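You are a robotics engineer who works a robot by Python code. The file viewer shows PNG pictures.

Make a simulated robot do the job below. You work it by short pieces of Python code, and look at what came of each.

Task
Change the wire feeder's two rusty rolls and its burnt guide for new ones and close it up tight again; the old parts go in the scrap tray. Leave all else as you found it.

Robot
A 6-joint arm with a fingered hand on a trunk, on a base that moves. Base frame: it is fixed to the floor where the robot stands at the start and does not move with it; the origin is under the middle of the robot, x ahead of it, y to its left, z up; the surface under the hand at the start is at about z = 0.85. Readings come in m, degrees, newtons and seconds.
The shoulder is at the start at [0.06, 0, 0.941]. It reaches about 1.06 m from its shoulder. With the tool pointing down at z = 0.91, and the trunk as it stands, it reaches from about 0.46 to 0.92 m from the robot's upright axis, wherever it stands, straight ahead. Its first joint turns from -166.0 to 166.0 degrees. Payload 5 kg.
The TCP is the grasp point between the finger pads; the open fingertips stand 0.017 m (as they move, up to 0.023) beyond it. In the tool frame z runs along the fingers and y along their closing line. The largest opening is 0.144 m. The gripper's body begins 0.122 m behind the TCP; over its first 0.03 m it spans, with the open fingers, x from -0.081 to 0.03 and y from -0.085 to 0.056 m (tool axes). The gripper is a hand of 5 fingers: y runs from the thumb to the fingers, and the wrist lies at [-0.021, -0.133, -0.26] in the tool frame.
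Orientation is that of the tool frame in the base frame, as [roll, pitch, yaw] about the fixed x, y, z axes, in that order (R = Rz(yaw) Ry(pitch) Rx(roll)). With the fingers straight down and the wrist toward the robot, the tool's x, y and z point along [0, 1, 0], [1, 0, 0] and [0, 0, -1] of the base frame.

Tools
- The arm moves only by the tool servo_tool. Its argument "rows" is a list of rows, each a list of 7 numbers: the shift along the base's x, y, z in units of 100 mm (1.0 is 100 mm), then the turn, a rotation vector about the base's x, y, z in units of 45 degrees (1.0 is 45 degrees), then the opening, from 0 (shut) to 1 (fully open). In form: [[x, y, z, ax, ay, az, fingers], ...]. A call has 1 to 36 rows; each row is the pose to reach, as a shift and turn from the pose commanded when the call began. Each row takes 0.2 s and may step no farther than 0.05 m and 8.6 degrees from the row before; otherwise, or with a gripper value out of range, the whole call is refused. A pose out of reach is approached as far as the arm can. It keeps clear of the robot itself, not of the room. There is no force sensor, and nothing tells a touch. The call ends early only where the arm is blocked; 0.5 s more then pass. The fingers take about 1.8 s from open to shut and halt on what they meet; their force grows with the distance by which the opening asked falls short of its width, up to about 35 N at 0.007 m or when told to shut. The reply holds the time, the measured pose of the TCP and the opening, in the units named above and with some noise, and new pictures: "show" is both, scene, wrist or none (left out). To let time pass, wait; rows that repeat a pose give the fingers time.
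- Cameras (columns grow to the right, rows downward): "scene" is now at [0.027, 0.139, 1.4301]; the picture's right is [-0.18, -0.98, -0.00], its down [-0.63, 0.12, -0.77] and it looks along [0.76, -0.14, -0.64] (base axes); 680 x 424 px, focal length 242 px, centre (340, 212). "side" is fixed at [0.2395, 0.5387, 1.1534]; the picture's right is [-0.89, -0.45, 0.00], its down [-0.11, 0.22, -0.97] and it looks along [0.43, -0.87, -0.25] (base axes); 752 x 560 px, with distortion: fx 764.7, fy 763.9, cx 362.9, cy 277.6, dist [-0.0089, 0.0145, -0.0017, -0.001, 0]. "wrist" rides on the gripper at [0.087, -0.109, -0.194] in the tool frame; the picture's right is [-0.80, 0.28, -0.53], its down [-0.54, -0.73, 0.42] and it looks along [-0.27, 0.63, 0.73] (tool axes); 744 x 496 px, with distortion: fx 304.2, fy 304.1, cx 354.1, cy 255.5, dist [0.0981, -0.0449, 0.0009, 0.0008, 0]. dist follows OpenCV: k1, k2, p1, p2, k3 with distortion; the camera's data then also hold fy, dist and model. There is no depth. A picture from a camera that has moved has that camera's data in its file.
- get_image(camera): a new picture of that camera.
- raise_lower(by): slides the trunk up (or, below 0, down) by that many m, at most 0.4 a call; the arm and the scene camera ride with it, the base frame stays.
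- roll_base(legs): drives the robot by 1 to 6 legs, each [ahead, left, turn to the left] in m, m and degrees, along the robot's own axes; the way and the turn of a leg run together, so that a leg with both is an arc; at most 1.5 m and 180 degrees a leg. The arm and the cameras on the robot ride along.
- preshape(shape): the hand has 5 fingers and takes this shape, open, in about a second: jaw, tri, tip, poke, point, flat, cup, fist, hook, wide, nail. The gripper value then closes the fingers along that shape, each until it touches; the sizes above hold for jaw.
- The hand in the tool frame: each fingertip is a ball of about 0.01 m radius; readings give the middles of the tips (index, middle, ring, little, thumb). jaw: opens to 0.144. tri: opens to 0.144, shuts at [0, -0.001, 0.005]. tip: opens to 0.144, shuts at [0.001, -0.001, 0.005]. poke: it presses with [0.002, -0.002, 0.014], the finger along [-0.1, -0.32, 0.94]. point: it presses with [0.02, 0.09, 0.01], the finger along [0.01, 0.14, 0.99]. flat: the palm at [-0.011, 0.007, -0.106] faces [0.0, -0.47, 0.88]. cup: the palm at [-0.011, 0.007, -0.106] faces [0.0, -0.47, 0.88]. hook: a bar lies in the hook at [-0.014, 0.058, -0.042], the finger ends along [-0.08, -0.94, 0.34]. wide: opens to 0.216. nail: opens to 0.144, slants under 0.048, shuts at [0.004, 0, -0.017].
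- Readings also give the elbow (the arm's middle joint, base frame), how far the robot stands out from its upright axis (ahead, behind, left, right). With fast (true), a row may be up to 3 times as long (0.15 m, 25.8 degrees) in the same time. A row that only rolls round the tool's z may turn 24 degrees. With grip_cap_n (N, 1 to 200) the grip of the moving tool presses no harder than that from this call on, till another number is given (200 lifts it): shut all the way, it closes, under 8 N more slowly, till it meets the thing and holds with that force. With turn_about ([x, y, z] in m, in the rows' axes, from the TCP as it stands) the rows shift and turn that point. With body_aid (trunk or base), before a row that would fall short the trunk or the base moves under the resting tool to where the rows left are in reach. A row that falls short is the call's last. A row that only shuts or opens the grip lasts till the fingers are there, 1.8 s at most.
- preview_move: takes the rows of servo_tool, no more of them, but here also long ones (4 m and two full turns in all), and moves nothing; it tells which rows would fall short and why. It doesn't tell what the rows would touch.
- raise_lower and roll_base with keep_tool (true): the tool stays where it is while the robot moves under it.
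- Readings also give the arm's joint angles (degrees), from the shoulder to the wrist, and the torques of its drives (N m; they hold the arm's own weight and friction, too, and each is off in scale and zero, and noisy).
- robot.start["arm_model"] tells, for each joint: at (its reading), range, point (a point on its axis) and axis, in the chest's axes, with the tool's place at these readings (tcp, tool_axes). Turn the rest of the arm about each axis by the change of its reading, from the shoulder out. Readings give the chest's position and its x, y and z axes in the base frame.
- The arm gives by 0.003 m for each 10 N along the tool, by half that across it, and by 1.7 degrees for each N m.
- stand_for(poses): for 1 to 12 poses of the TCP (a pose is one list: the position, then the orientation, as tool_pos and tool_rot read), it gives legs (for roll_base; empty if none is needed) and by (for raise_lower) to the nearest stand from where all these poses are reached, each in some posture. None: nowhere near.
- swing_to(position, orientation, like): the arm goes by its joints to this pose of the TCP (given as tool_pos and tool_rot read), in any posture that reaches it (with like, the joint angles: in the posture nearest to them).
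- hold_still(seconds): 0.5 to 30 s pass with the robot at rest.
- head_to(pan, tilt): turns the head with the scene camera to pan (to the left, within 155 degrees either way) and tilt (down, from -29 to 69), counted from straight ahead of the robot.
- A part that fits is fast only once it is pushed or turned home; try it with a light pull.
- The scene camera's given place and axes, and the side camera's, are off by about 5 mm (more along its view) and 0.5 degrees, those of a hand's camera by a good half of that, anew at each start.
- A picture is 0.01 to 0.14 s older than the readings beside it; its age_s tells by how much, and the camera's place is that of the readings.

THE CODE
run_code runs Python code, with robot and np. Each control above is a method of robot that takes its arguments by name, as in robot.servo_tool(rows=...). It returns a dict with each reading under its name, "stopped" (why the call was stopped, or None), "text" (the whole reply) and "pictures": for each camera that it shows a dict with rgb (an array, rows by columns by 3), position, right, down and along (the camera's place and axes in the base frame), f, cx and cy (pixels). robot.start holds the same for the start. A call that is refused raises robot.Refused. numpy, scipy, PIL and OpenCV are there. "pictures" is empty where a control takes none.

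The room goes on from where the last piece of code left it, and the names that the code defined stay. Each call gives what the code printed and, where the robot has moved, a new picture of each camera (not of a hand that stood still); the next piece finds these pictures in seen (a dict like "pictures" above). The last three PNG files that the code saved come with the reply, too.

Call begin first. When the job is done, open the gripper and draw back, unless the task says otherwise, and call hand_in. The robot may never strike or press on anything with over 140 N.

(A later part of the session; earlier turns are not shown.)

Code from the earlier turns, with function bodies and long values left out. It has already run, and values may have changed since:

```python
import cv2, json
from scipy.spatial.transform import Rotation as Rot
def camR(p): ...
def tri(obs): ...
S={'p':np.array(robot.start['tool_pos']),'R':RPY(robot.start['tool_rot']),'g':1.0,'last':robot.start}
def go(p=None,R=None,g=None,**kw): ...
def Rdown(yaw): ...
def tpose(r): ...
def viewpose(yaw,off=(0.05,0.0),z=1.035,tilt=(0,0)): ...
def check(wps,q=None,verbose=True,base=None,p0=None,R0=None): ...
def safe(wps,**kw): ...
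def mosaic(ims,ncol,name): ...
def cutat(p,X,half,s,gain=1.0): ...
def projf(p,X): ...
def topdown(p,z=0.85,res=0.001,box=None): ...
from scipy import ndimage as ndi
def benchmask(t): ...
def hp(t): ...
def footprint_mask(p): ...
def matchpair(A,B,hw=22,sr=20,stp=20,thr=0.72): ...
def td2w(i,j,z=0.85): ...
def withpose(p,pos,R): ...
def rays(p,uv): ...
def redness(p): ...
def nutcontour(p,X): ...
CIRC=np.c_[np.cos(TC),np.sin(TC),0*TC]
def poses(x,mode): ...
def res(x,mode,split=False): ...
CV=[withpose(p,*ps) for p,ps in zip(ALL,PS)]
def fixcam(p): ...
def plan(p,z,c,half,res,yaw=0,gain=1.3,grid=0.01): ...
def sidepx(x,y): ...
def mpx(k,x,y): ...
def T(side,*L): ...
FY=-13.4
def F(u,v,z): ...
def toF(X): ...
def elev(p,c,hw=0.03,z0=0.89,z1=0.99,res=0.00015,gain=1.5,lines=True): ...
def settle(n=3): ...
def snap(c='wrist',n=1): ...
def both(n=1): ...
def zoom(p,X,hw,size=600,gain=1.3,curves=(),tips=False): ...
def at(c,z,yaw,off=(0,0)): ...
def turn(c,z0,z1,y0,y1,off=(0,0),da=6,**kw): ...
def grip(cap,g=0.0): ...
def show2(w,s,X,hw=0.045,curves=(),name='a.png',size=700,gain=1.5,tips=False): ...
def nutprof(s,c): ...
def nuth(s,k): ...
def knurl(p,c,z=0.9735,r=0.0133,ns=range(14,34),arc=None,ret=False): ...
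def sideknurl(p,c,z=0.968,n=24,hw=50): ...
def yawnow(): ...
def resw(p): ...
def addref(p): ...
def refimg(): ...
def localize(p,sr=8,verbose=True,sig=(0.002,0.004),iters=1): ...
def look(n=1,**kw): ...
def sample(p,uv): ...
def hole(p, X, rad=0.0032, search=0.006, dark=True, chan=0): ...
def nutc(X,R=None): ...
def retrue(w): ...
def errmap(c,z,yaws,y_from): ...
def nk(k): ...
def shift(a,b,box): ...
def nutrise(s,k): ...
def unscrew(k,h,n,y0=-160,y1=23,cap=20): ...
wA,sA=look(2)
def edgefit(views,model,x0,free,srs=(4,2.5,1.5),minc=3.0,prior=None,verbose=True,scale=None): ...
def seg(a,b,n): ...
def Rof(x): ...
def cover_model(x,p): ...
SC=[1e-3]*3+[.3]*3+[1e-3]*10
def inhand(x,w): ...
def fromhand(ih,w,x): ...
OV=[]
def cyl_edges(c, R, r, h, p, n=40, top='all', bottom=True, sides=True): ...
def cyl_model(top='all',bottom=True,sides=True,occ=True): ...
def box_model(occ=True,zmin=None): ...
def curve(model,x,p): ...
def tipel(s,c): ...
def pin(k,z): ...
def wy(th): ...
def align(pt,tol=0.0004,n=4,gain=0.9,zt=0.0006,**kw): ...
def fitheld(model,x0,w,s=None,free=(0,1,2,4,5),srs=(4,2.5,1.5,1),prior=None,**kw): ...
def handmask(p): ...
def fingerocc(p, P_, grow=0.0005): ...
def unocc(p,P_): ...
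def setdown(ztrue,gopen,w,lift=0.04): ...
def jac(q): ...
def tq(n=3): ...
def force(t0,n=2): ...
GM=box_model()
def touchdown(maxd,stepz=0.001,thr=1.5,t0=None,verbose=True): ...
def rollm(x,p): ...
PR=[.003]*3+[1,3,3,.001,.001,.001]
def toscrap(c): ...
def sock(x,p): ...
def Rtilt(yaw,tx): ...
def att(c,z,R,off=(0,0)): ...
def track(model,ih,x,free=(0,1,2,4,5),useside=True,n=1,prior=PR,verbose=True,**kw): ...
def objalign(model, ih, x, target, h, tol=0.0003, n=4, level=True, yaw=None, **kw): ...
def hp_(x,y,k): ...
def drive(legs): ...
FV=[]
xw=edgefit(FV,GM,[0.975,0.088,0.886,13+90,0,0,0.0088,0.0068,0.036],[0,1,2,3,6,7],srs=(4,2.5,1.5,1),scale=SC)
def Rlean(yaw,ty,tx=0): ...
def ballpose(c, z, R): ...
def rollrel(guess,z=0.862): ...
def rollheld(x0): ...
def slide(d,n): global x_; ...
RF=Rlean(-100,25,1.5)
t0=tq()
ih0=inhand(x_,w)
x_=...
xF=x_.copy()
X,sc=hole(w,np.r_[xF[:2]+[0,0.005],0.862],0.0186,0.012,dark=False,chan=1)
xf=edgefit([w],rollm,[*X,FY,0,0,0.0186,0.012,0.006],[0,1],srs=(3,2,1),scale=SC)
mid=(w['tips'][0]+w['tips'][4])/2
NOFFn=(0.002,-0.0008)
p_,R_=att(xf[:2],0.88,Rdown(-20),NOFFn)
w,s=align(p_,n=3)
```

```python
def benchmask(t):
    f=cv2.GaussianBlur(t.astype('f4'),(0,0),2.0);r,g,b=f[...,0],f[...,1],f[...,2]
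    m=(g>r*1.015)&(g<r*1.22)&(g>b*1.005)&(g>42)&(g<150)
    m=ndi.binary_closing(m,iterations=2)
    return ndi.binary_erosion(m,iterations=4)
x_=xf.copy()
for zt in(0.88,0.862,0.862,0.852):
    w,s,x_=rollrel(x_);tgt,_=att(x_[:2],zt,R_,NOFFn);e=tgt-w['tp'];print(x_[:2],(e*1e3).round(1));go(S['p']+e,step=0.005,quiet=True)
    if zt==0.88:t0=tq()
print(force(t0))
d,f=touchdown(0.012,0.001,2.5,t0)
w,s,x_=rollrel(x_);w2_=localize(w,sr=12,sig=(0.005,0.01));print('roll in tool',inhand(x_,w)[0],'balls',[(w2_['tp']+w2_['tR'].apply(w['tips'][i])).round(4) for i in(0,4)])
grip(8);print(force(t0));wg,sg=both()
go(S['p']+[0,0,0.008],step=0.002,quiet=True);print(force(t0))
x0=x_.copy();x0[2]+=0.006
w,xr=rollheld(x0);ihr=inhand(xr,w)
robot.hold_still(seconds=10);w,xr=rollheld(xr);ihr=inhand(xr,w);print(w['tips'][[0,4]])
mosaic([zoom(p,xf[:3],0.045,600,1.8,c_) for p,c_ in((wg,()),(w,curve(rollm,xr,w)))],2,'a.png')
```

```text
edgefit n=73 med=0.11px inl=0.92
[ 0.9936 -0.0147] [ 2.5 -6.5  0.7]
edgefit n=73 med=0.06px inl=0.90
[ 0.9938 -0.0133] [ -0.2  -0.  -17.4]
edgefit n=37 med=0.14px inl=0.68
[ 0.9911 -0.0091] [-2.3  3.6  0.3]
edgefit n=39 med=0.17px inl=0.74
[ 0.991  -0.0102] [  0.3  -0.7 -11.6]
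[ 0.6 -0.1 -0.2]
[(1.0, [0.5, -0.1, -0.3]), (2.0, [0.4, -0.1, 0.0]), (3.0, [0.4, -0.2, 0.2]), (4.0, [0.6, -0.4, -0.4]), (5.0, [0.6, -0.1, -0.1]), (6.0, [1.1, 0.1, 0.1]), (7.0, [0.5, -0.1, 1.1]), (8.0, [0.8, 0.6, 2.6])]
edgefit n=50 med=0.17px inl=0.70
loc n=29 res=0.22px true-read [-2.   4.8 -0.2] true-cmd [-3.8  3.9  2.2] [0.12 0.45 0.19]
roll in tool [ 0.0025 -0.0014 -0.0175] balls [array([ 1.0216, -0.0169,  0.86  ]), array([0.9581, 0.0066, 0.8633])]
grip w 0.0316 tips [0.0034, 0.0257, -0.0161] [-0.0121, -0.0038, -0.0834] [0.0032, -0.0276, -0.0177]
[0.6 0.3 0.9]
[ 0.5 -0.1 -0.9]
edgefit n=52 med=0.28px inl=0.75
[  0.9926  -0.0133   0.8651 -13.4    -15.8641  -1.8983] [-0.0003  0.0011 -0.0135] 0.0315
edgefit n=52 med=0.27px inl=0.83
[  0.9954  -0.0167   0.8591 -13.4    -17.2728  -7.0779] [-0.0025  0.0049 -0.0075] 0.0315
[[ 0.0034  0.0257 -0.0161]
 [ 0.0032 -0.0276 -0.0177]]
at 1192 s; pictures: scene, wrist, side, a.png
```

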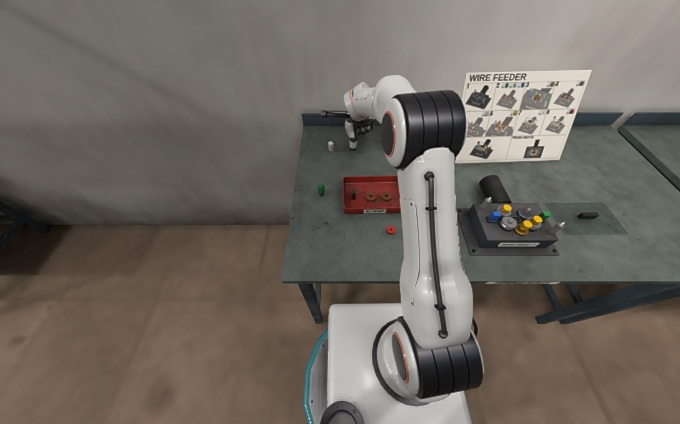

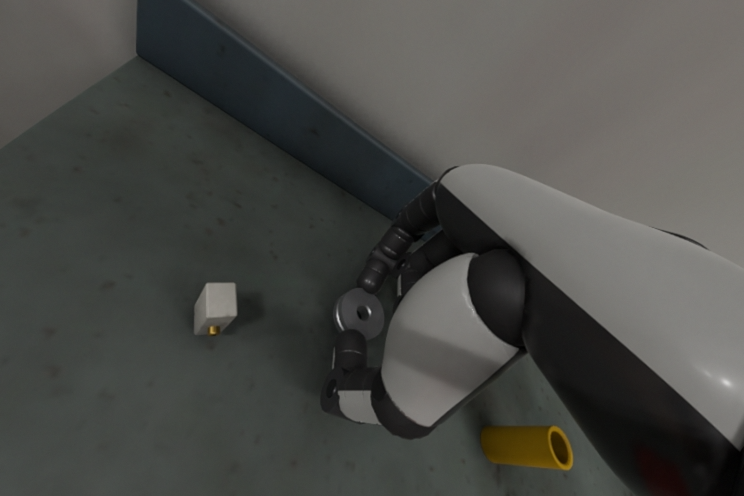

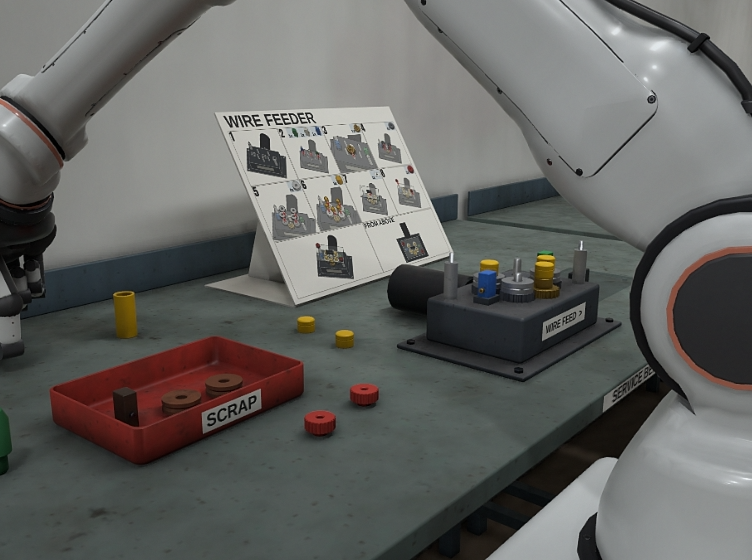

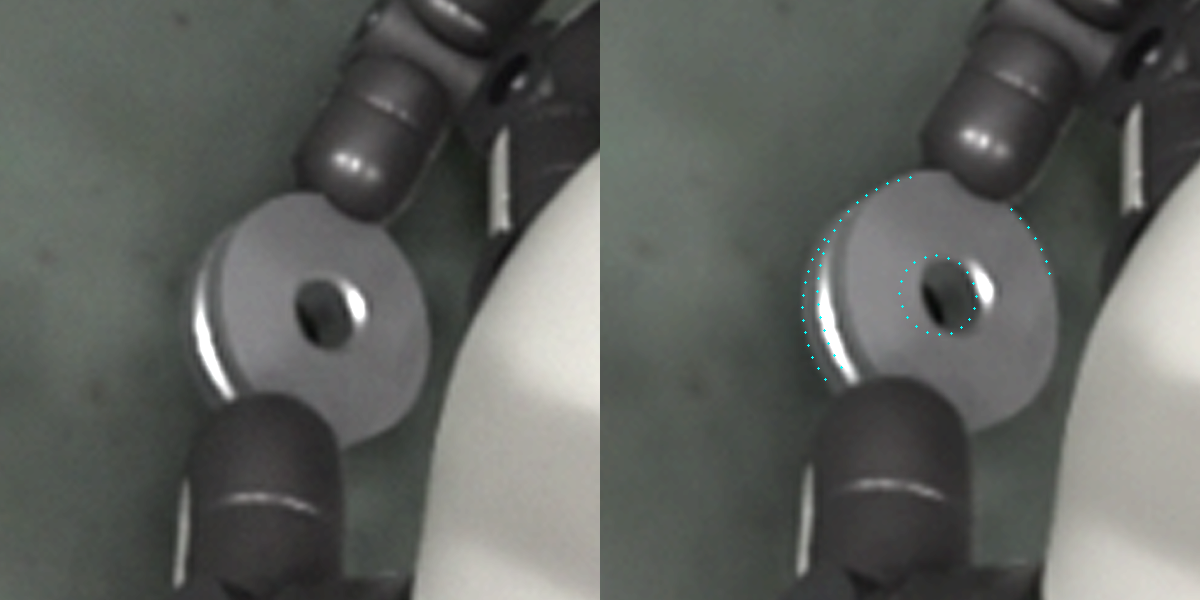

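```python
def handmask(p):
    if p['cam']!='wrist':return None
    m=np.zeros(p['rgb'].shape[:2],np.uint8)
    if p.get('tips') is not None and p['tips'][4][2]<-0.01:
        poly=[(390,320),(400,230),(380,205),(440,160),(500,158),(744,255),(744,496),(620,496),(520,365),(420,442),(320,425),(322,368),(380,368)]
    else: poly=[(385,300),(400,230),(380,205),(440,160),(500,158),(744,255),(744,496),(620,496),(520,365),(410,418),(372,400),(374,340)]
    cv2.fillPoly(m,[np.array(poly)],1);return m
def fingerocc(p,P_,grow=0.0005):
    occ=np.zeros(len(P_),bool);o=p['position'];v=P_-o;L=np.linalg.norm(v,axis=1);v=v/L[:,None];nail=p['tips'][4][2]<-0.01
    for i,t in enumerate(p['tips']):
        if t[2]<-0.04:continue
        if nail: d=np.array([0,-0.99,-0.15]) if i==4 else np.array([0,0.93,-0.35])
        else: d=np.array([0,-0.43,-0.9]) if i==4 else np.array([0,0.6,-0.8])
        r=0.0108 if i==4 else 0.0094
        for a in np.arange(0,0.04,0.003):
            c=p['tp']+p['tR'].apply(t+a*d);rr=r+grow+(0.003 if (a>0.018) else 0);b=(c-o)@v.T;h2=((c-o)@(c-o))-b*b
            occ|=(h2<rr*rr)&(b-np.sqrt(np.maximum(rr*rr-h2,0))<L)
    return occ
def rolltop(x,p):
    R=Rof(x);P1,T1,v1=cyl_edges(x[:3],R,x[6],x[7],p,n=60,top='all',bottom=False,sides=False)
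    P2,T2,v2=cyl_edges(x[:3],R,x[8],x[7],p,n=30,top='all',bottom=False,sides=False)
    P_=np.r_[P1,P2];return P_,np.r_[T1,T2],np.r_[v1,v2]&unocc(p,P_)
ims=[]
for p,dz in((wg,0.0175),(w,0.0175)):
    X,sc=hole(p,p['tp']+[0,0,dz],0.0058,0.008,chan=1)
    x=edgefit([p],rolltop,[*X,FY,0,0,0.0186,0.012,0.006],(0,1,2,4,5),srs=(2.5,1.5,1),minc=2,scale=SC,prior=PR);print(x[:6],inhand(x,p)[0])
    ims.append(zoom(p,x[:3],0.035,600,1.8,curve(rollm,x,p),tips=True))
xr=x;ihr=inhand(x,w);mosaic(ims,2,'a.png')
```

```text
edgefit n=73 med=0.07px inl=0.89
[  0.9912  -0.0131   0.8622 -13.4      0.3222  -0.2251] [-0.      0.0001 -0.0185]
edgefit n=73 med=0.08px inl=0.90
[  0.9917  -0.0127   0.8698 -13.4      1.0446  -0.8953] [-0.0001  0.0001 -0.0182]
at 1192 s; pictures: a.png
```

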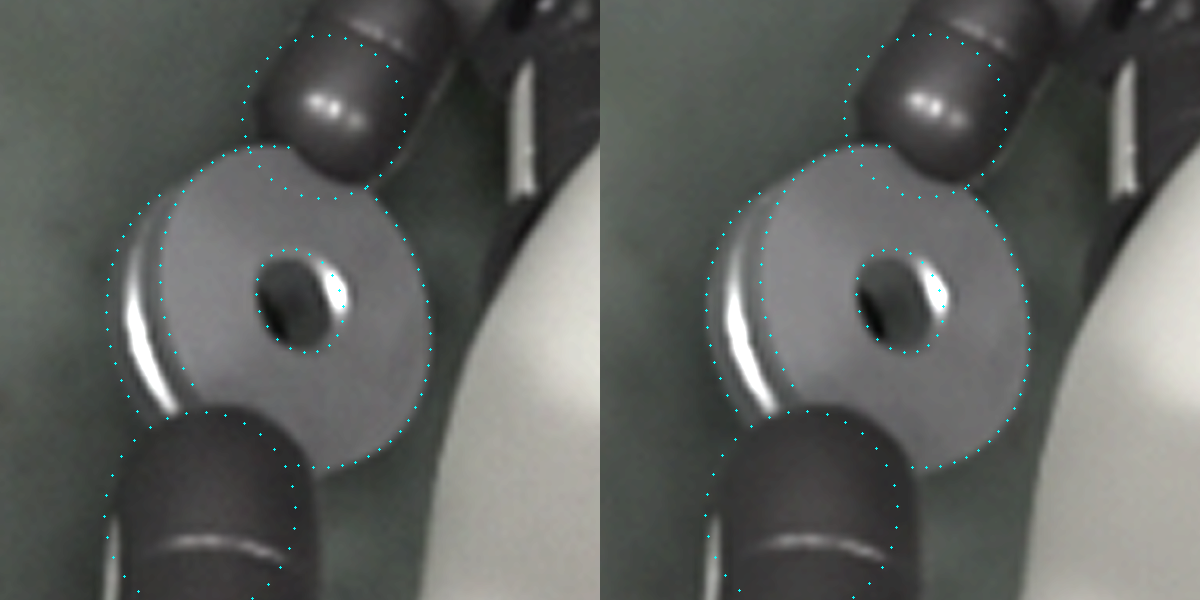

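```python
yn2=wy(35);R_=Rdown(yn2);p_,_=att(pin('BR',0),0.95,R_,(0,0))
wp=[(S['p']+[0,0,0.03],None,None),(S['p']+[-0.03,0,0.13],None,None),((0.7,-0.16,1.0),Rdown(-40),None),(np.r_[p_[:2],1.0],R_,None),(p_+[0,0,0.01],None,None)]
check(wp+[(p_-[0,0,0.025],None,None)])
safe(wp,step=0.02,ang=5)
w,s,xr,ihr=track(rolltop,ihr,xr,useside=False)
w,s,xr,ihr=objalign(rolltop,ihr,xr,pin('BR',0.9515),0.012,n=4,useside=False,level=False)
show2(w,s,xr[:3]-[0,0,.01],0.05,curve(rollm,xr,w)+[pin('BR',0.942)+CIRC[::3]*0.0035],size=700)
```

```text
ok err 0.0000 jump 5 min [ -8. -10.   0.  79. -30.  21.   5.] max [ 48.  40.   0. 126. -18.  42.  24.]
t=1202.4 pos=[0.4888, -0.3954, 0.9603] rot=[179.8, 0.0, 22.0] w=0.0315 stop=None J=[48.0, -3.1, 0.0, 123.6, -17.3, 26.4, 8.6]
obj [  0.4892  -0.3961   0.9788 -61.5601   0.8831  -1.7823] inhand [ -0.35   0.38 -17.74] w 0.0315
obj [  0.4891  -0.3966   0.9783 -61.5631   0.8935  -1.3446] inhand [ -0.58   0.81 -17.19] w 0.0315
   err [  1.02   1.1  -14.83] tilt 1.6 dyaw 0.0
obj [  0.4897  -0.3952   0.9663 -61.5687   1.1774  -1.9982] inhand [ -0.14   0.02 -18.29] w 0.0315
   err [ 0.18 -0.29 -2.77] tilt 2.3 dyaw 0.0
obj [  0.4902  -0.3954   0.9635 -61.568    1.2607  -1.9171] inhand [ -0.11  -0.01 -18.35] w 0.0315
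   err [-0.27 -0.11 -0.01] tilt 2.3 dyaw 0.0
at 1206 s; pictures: scene, wrist, side, a.png
```

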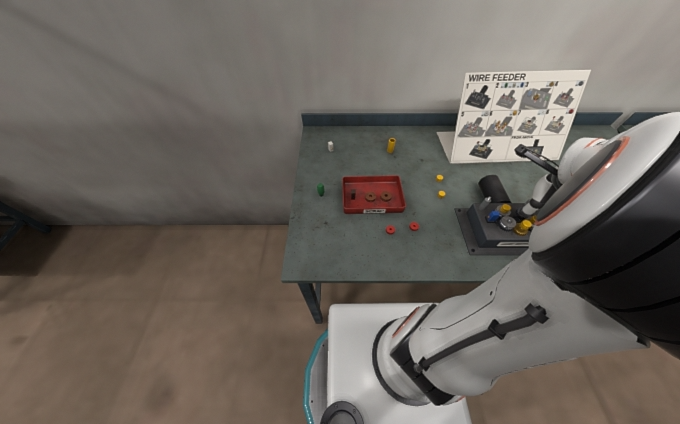

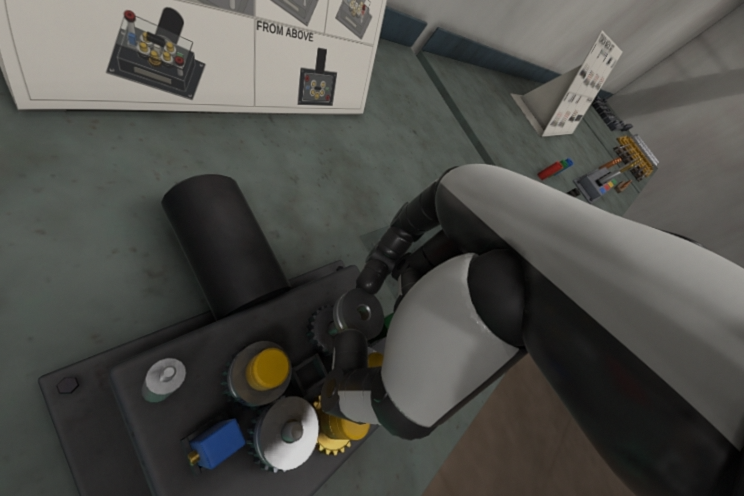

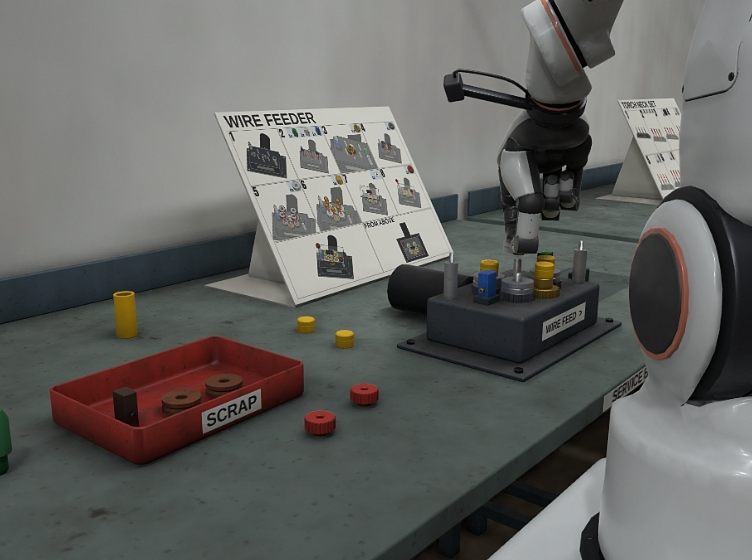

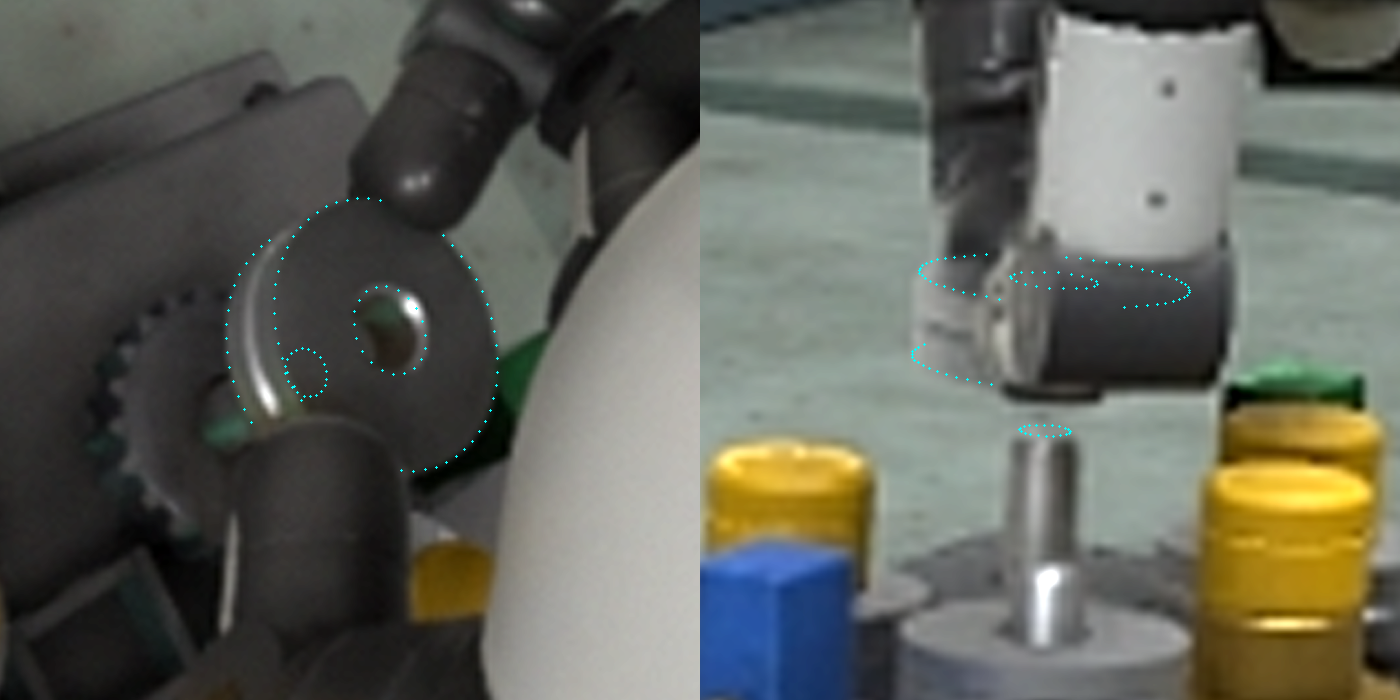

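```python
w,s,xr,ihr=objalign(rolltop,ihr,xr,pin('BR',0.946),0.012,n=3,useside=False,level=True)
zb=xr[2]-0.012;t0=tq(2);tot=0
for dz in(0.003,0.002,0.002,0.002,0.002,0.002,0.002,0.002,0.002,0.002,0.002,0.002):
    go(S['p']-[0,0,dz],step=0.004,quiet=True);tot+=dz;f=force(t0,1);print(round(zb-tot,4),f,S['last']['grip_width'])
    if f[2]>1.8 or abs(f[:2]).max()>4:break
w,s,xr,ihr=track(rolltop,ihr,xr,useside=False);print(toF(xr[:3]))
show2(w,s,xr[:3]-[0,0,.0],0.06,curve(rollm,xr,w),size=700)
```

```text
obj [  0.4902  -0.3953   0.9637 -61.5738   1.2047  -2.0031] inhand [ -0.07  -0.11 -18.48] w 0.0315
   err [-0.3  -0.24 -5.7 ] tilt 2.3 dyaw 0.0
obj [  0.4905  -0.3951   0.9583 -61.6383  -0.3838   0.0662] inhand [ -0.15   0.02 -18.42] w 0.0315
   err [-0.13 -0.07 -0.31] tilt 0.4 dyaw 0.0
0.9433 [ 0.1 -0.1 -0.1] 0.0315
0.9413 [-0.  -0.3  0. ] 0.031
0.9393 [-0.2  0.5  0.9] 0.0313
0.9373 [-0.9  0.8  0. ] 0.0313
0.9353 [-1.   0.2 -0.2] 0.0313
0.9333 [-1.   0.5 -0.1] 0.0313
0.9313 [-1.   1.3  0.9] 0.0313
0.9293 [-1.5  2.5  1.8] 0.0313
0.9273 [-0.9  0.7  0.1] 0.0313
0.9253 [-1.2  1.   1.4] 0.0303
0.9233 [-1.1  0.3  1.4] 0.0302
0.9213 [-1.5  0.5  3.3] 0.0302
obj [  0.4905  -0.395    0.9343 -61.6535  -0.3846   1.7376] inhand [ -0.26  -0.57 -17.68] w 0.0302
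[0.0339 0.0197 0.9343]
at 1219 s; pictures: scene, wrist, side, a.png
```

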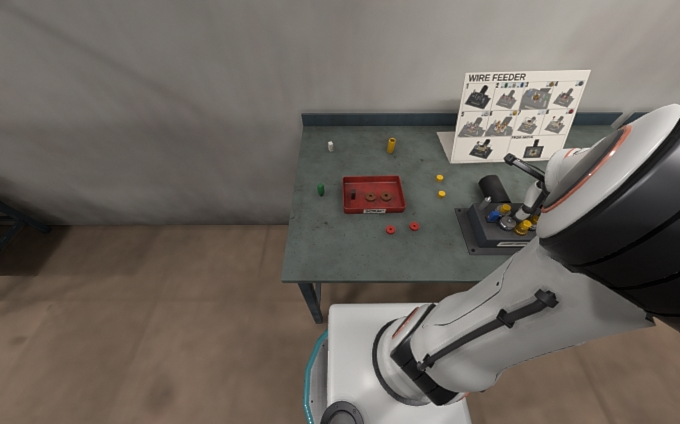

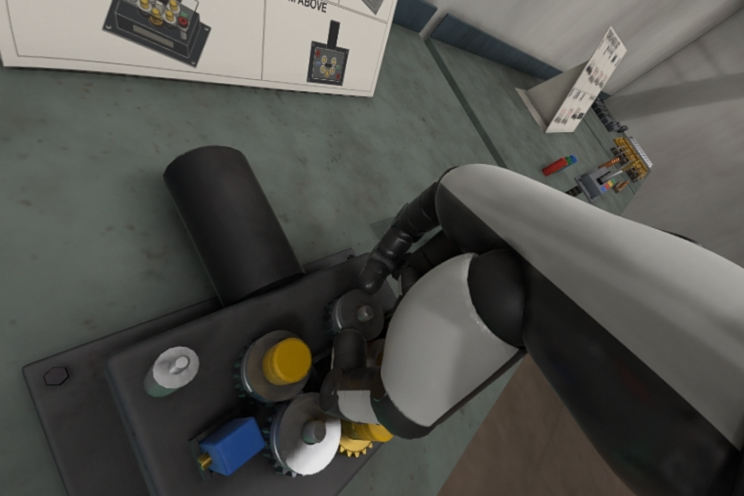

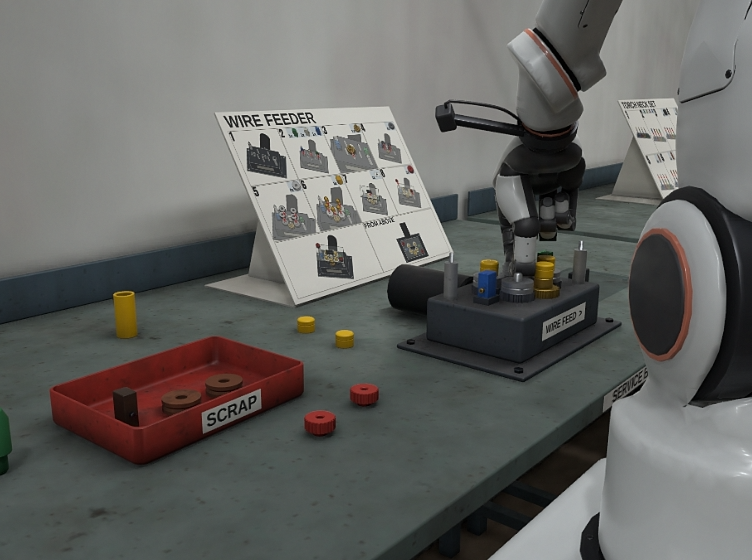

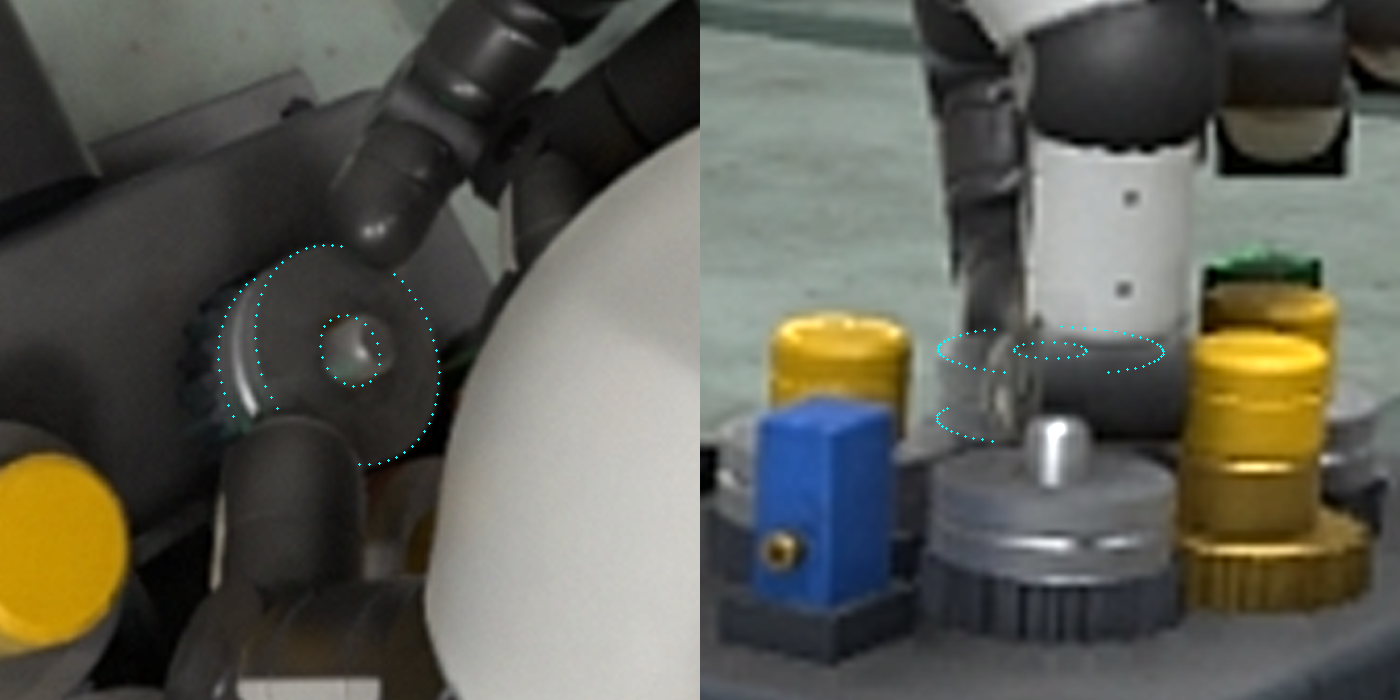

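```python
go(S['p']+[0,0,0.0025],quiet=True);print(force(t0))
go(g=0.275,quiet=True);settle(3);print(force(t0),S['last']['grip_width'])
for dz in(0.003,0.004,0.005,0.008):
    go(S['p']+[0,0,dz],step=0.003,quiet=True);print(force(t0,1))
go(S['p']+[0,0,0.06],step=0.015,quiet=True)
robot.preshape(shape='tip');S['g']=1;go(g=0.2,quiet=True)
RV=[]
for a in[(-30,(0.08,0.0),1.0),(-75,(0.07,-0.02),1.0)]:
    safe([(*viewpose(*a),None)],quiet=True);w,s=look(2);RV.append(w)
for k in('FL','BR','BL','FR'):
    x=edgefit(RV,cyl_model('all',False,False),[*pin(k,0.932),FY,0,0,0.0186,0.012],[0,1,2],srs=(2.5,1.5,1),scale=SC,verbose=False);print(k,toF(x[:3]))
mosaic([zoom(p,F(0,0,0.925),0.075,620,1.6) for p in RV+[s]],3,'a.png')
```

```text
[-0.9  0.2  0.6]
[0.5 0.1 0.8] 0.0382
[ 0.  -0.8  0.5]
[ 0.2 -0.2  0.9]
[-0.3  0.2  1.9]
[-0.6  0.7  2.3]
loc n=134 res=0.09px true-read [ 0.9 -0.8  0.4] true-cmd [-1.8 -2.2  0.7] [ 0.02 -0.1   0.16]
loc n=169 res=0.05px true-read [-0.1 -0.1  0.5] true-cmd [-0.4 -1.2  1.4] [0.04 0.11 0.16]
FL [-0.0343 -0.0192  0.9319]
BR [0.0346 0.0196 0.9323]
BL [-0.0342  0.0196  0.932 ]
FR [ 0.0342 -0.0196  0.9322]
at 1237 s; pictures: scene, wrist, side, a.png
```

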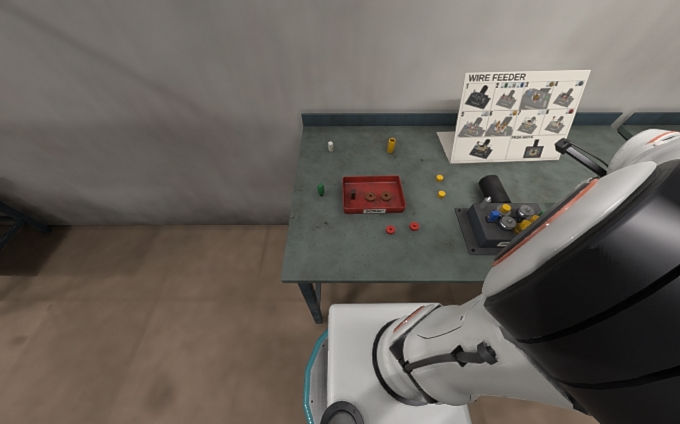

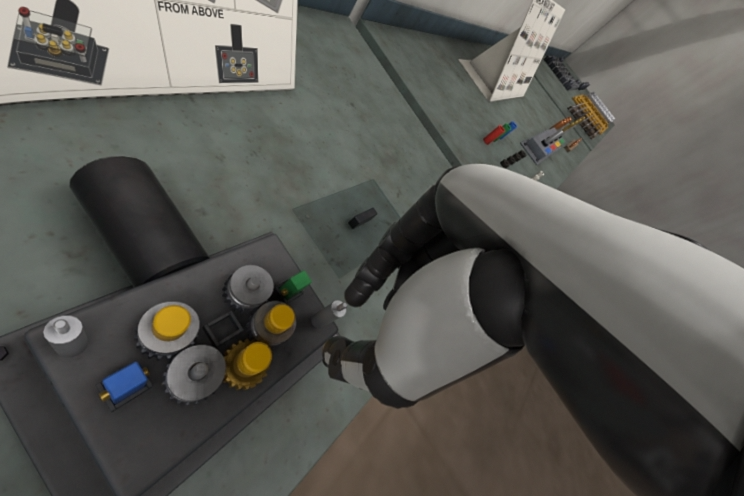

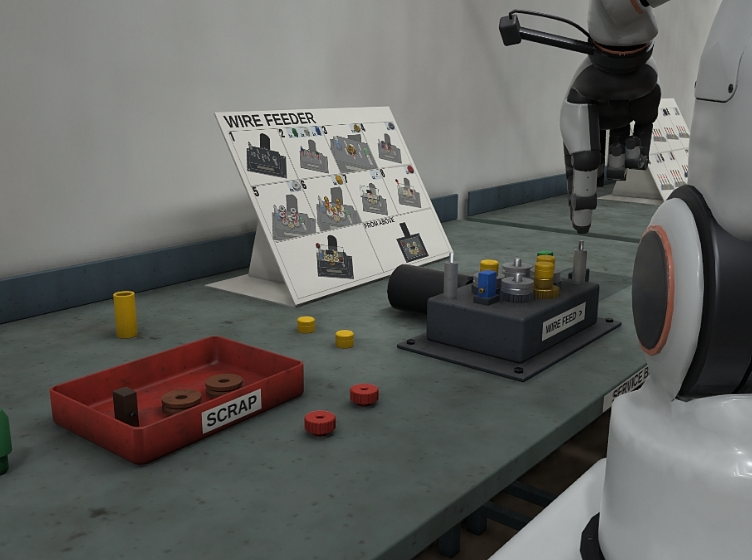

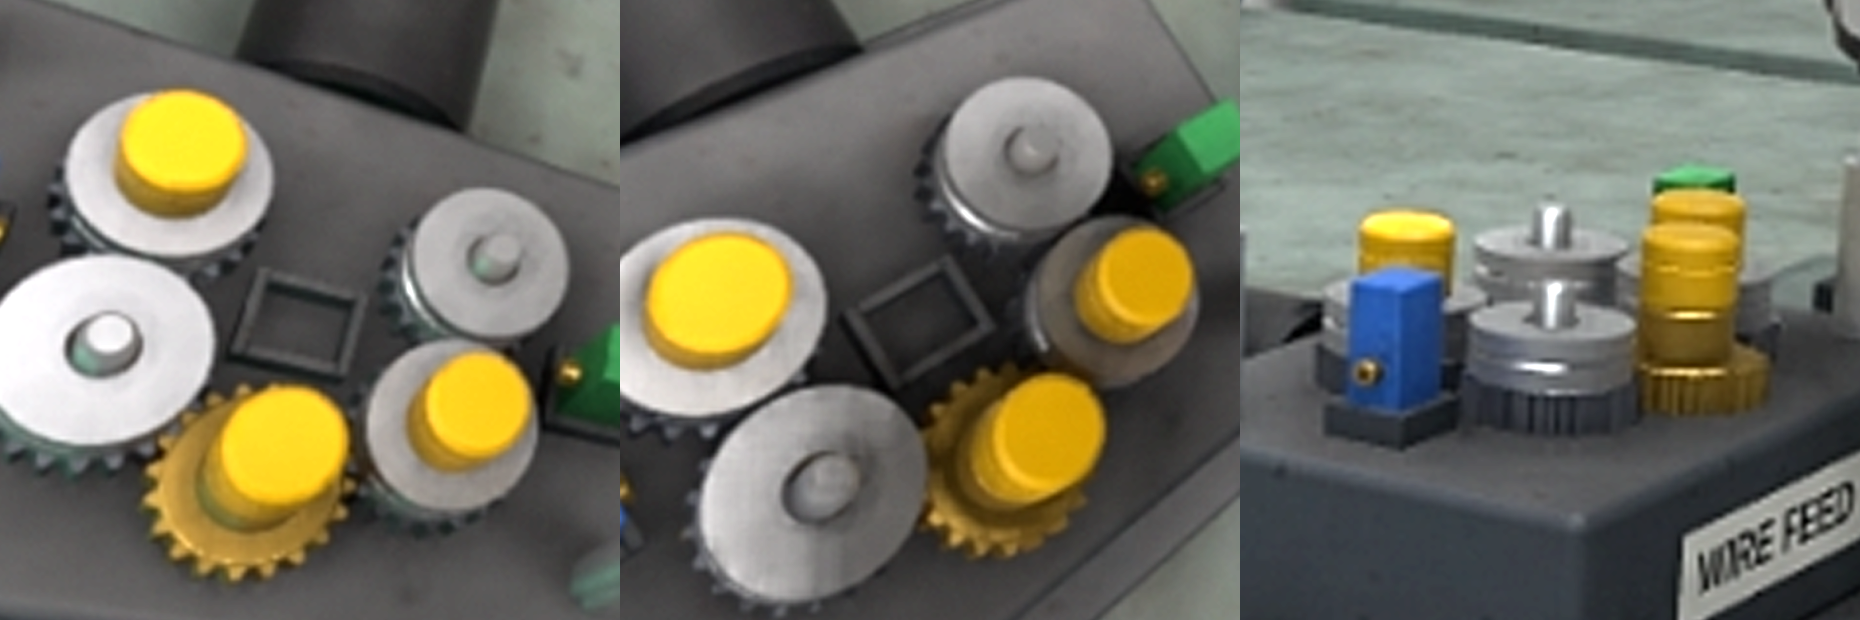

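```python
def brass(p,X,hw=0.008):
    u,v=projf(p,X)[0];h=int(hw*p['f']/np.linalg.norm(X-p['position']))+1;u0,v0=int(u)-h,int(v)-h
    f=p['rgb'][v0:v0+2*h+1,u0:u0+2*h+1].astype('f4');m=np.clip((f[...,0]-f[...,2])/(f.sum(2)+30)-0.09,0,0.08)
    y,x=ndi.center_of_mass(m);return (u0+x,v0+y)
Rw=Rof(xw);nz=xw[:3]+Rw@np.array([-0.011,0,-0.019])
print('white nozzle',tri([(p,brass(p,nz)) for p in FV]),'top',xw[2])
nb=F(-0.0595,0,0.926);print('blue nozzle',toF(tri([(p,brass(p,nb)) for p in(OV[1],wA,CV[0],CV[4])])[0]))
yw=xw[3]-90;p_,R_=att(xw[:2],0.93,Rdown(yw),(0.0008,-0.001))
safe([(S['p']+[0,0,0.02],None,None),((0.68,-0.2,1.02),Rdown(-35),None),((0.9,0.03,0.98),R_,None),(p_+[0.003,-0.004,0],R_,None)],ang=6,quiet=True)
go(g=0.2,quiet=True)
def guiderel(x):
    w,s=both(2);w=localize(w,sr=12,sig=(0.005,0.01));x=edgefit([w],GM,x,[0,1,3],srs=(5,3,1.5,1),scale=SC);return w,x
w,x_=guiderel(xw);print(x_)
mosaic([zoom(w,x_[:3]-[0,0,.01],0.05,600,1.5,curve(GM,x_,w),tips=True)],1,'a.png')
```

```text
white nozzle (array([0.9634, 0.0865, 0.8661]), [0.0001, 0.0001, 0.0001]) top 0.8857049861382417
blue nozzle [-0.0587 -0.0014  0.9295]
loc n=69 res=0.14px true-read [-3.3  4.4 -1.4] true-cmd [-3.5  2.9  0.4] [-0.06 -0.37  0.14]
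edgefit n=67 med=0.11px inl=0.88
[  0.9736   0.0889   0.8857 105.1958   0.       0.       0.0087   0.0066   0.036 ]
at 1244 s; pictures: scene, wrist, side, a.png
```

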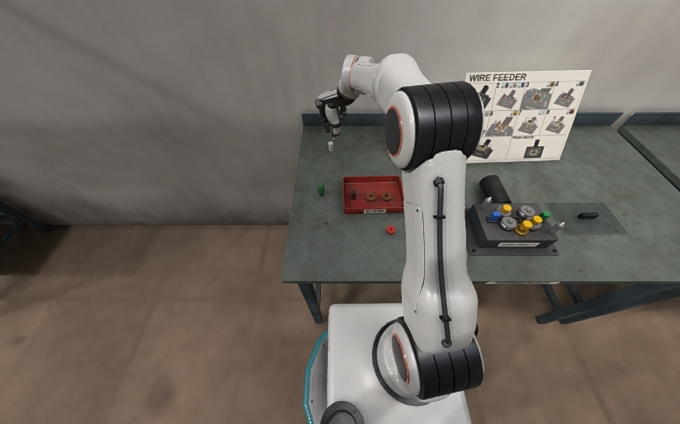

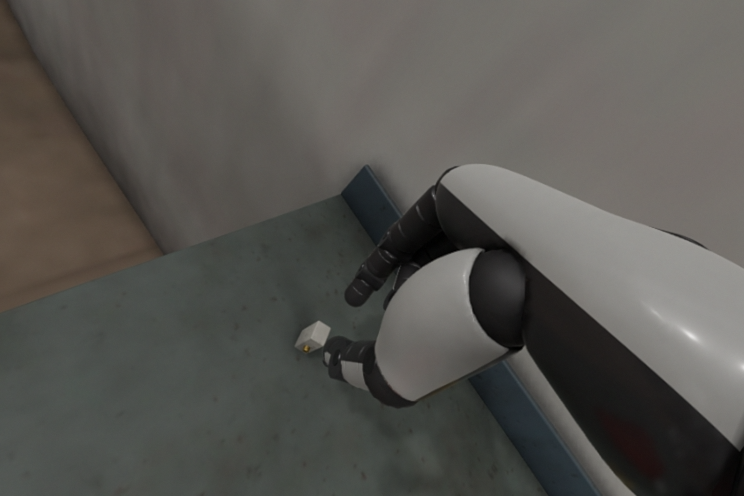

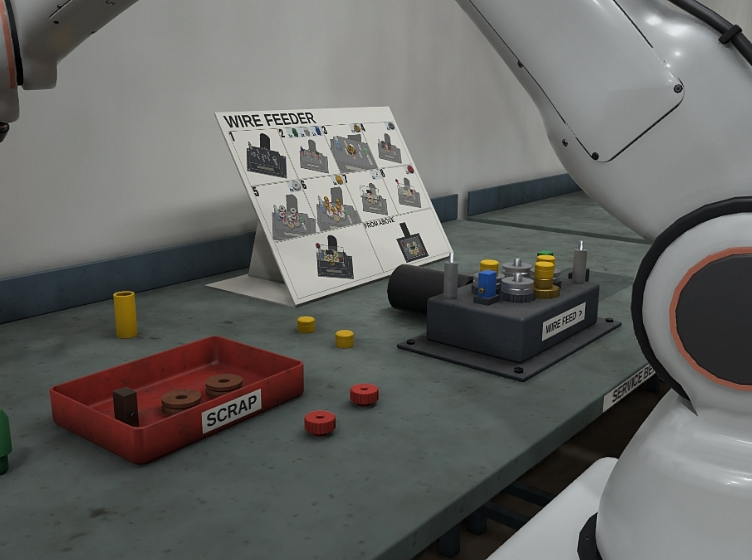

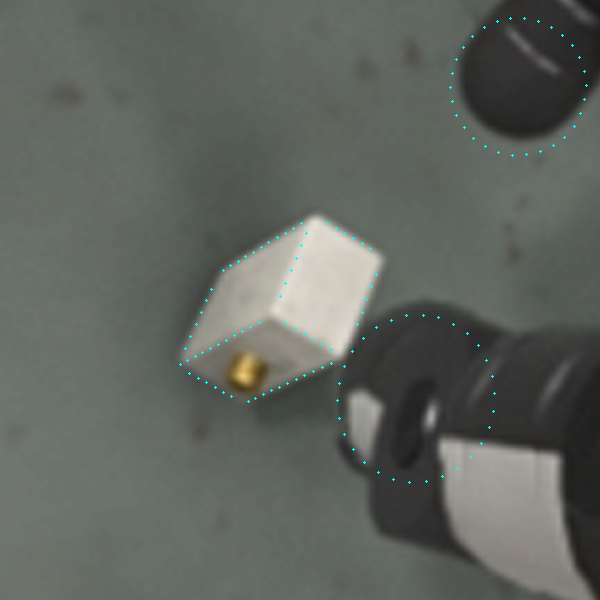

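```python
for zt in(0.905,0.905,0.894):
    tgt,_=att(x_[:2],zt,R_,(0.0008,-0.0012));e=tgt-w['tp'];print((e*1e3).round(1));go(S['p']+e,step=0.005,quiet=True);w,x_=guiderel(x_)
t0=tq(2)
tgt,_=att(x_[:2],0.8872,R_,(0.0008,-0.0012));e=tgt-w['tp'];print((e*1e3).round(1));go(S['p']+e,step=0.003,quiet=True);print(force(t0))
w,x_=guiderel(x_);print(inhand(x_,w)[0])
grip(16);print(force(t0))
go(S['p']+[0,0,0.008],step=0.002,quiet=True)
w,s=both(2);w=localize(w,sr=12,sig=(0.005,0.01));x0=x_.copy();x0[2]+=0.008
PG=[.003]*3+[3,3,3,1,1,.003]
xg=edgefit([w],GM,x0,[0,1,2,3,4,5],srs=(4,2.5,1.5,1),scale=SC,prior=PG);ihg=inhand(xg,w);print(xg,ihg[0])
mosaic([zoom(w,xg[:3]-[0,0,.01],0.035,600,1.5,curve(GM,xg,w))],1,'a.png')
```

```text
[  0.4   1.2 -25.4]
loc n=61 res=0.16px true-read [-2.4  4.7 -0.8] true-cmd [-3.4  3.4 -0.3] [-0.03 -0.25  0.17]
edgefit n=54 med=0.09px inl=0.83
[-0.  -0.4  0.7]
loc n=58 res=0.15px true-read [-3.3  5.2 -0.7] true-cmd [-3.4  3.5 -0.2] [-0.03 -0.28  0.16]
edgefit n=55 med=0.07px inl=0.82
[ -0.   -0.2 -11.1]
loc n=55 res=0.13px true-read [-2.4  4.4 -0.9] true-cmd [-3.8  3.2 -0.4] [-0.01 -0.28  0.16]
edgefit n=58 med=0.07px inl=0.79
[ 0.3  0.3 -6.6]
[ 0.2  0.3 -0.2]
loc n=58 res=0.16px true-read [-2.3  4.7 -0.4] true-cmd [-3.7  3.7 -0.1] [-0.05 -0.15  0.16]
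edgefit n=56 med=0.09px inl=0.82
[ 0.0003 -0.0014  0.0018]
grip w 0.0137 tips [0.0024, 0.0155, 0.0059] [-0.0123, -0.0037, -0.0816] [-0.0001, -0.018, 0.0049]
[ 0.2  0.1 -0.4]
loc n=63 res=0.15px true-read [-2.6  5.5 -1.2] true-cmd [-3.3  2.9 -0.4] [-0.04 -0.28  0.16]
edgefit n=39 med=0.09px inl=0.97
[  0.9784   0.0876   0.8898 106.9119   0.3976   3.7523   0.0087   0.0066   0.036 ] [-0.0012  0.0027  0.0054]
at 1256 s; pictures: scene, wrist, side, a.png
```

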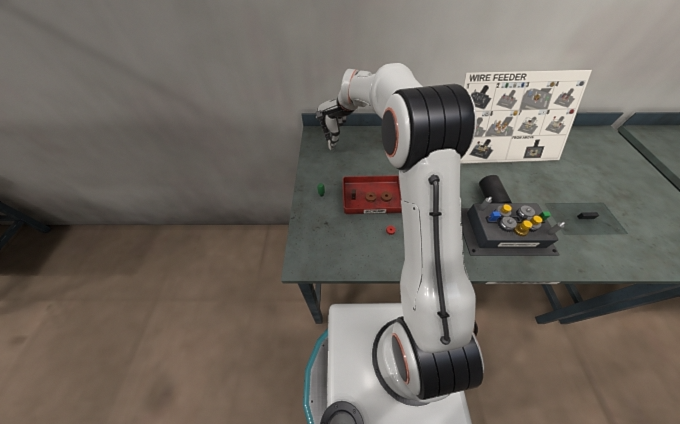

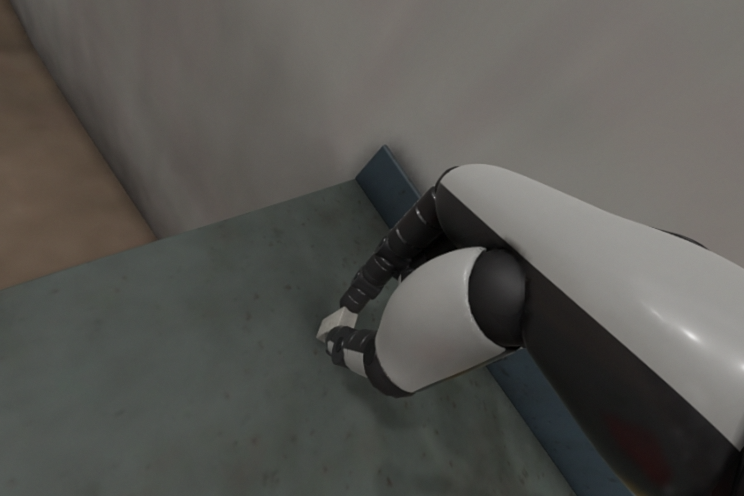

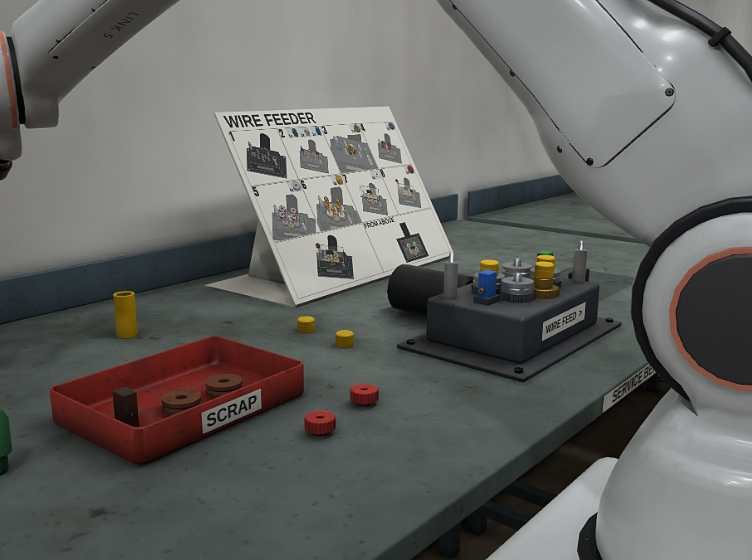

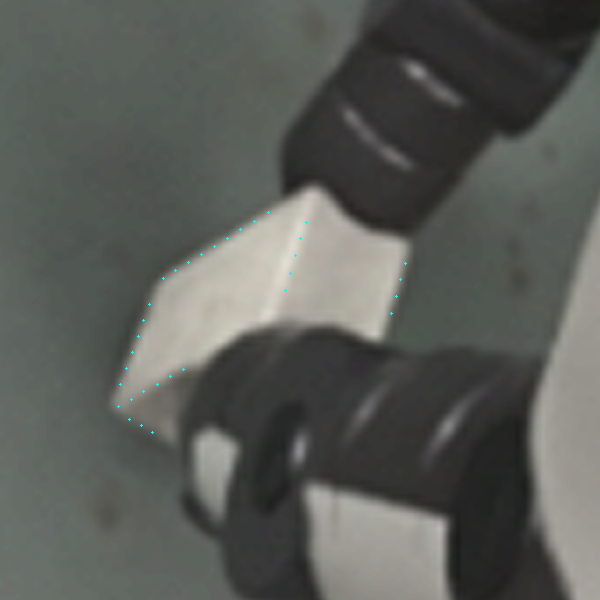

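```python
def carry(p,w):
    # the camera of picture p, moved with the tool to the tool pose of w
    dR=w['tR']*p['tR'].inv();q=withpose(p,w['tp']+dR.apply(p['position']-p['tp']),dR.as_matrix()@camR(p));q['tp'],q['tR']=w['tp'],w['tR'];return q
ihg=(np.array([0.0008,-0.0012,0.0018]),ihg[1])
yg=wy(0)
pg,Rg=att(F(0,0,0),1.01,Rdown(yg),(0.0008,-0.0012))
wp=[(S['p']+[0,0,0.03],None,None),(S['p']+[-0.03,0,0.13],None,None),((0.7,-0.16,1.02),Rdown(-5),None),(pg+[0.01,0.01,0],Rdown(10),None)]
check(wp+[(pg,Rg,None),(pg-[0,0,0.065],None,None)])
safe(wp,step=0.025,ang=6,quiet=True)
GV=[]
for y in(10,-40,yg):
    safe([(pg+[0.001,0.001,0],Rdown(y),None)],quiet=True,ang=6);w,s=look(2);GV.append((w,s))
views=[carry(p,w) for pr in GV for p in pr]
x0=fromhand((ihg[0],Rdown(0).inv()*Rot.from_euler('z',0,degrees=True)),w,xg)
xg=edgefit(views,GM,x0,[0,1,2,3,4,5],srs=(4,2.5,1.5,1),scale=SC,prior=[.004]*3+[5,5,5,1,1,.003]);ihg=inhand(xg,w);print(xg,ihg[0])
mosaic([zoom(p,xg[:3]-[0,0,.016],0.03,450,1.2,curve(GM,xg,p)) for p in views[1::2]+views[-2:-1]],4,'a.png')
```

```text
ok err 0.0000 jump 17 min [ -10.  -12.    0.   78.  -59.   35. -123.] max [ 61.  36.   0. 126.  24.  82.  72.]
loc n=353 res=0.06px true-read [-0.7 -1.2  0.8] true-cmd [-1.5 -1.9  0.4] [0.09 0.15 0.03]
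loc n=183 res=0.08px true-read [-0.1  0.5  1.6] true-cmd [-0.5 -0.9  1.5] [0.11 0.02 0.09]
loc n=220 res=0.07px true-read [0.8 1.4 0.4] true-cmd [-0.2 -0.5  1.5] [-0.29 -0.08  0.15]
edgefit n=230 med=0.30px inl=0.75
[  0.479   -0.3585   1.0101 -10.2833   2.7497  -1.33     0.0087   0.0066   0.036 ] [0.0002 0.0005 0.0014]
at 1271 s; pictures: scene, wrist, side, a.png
```

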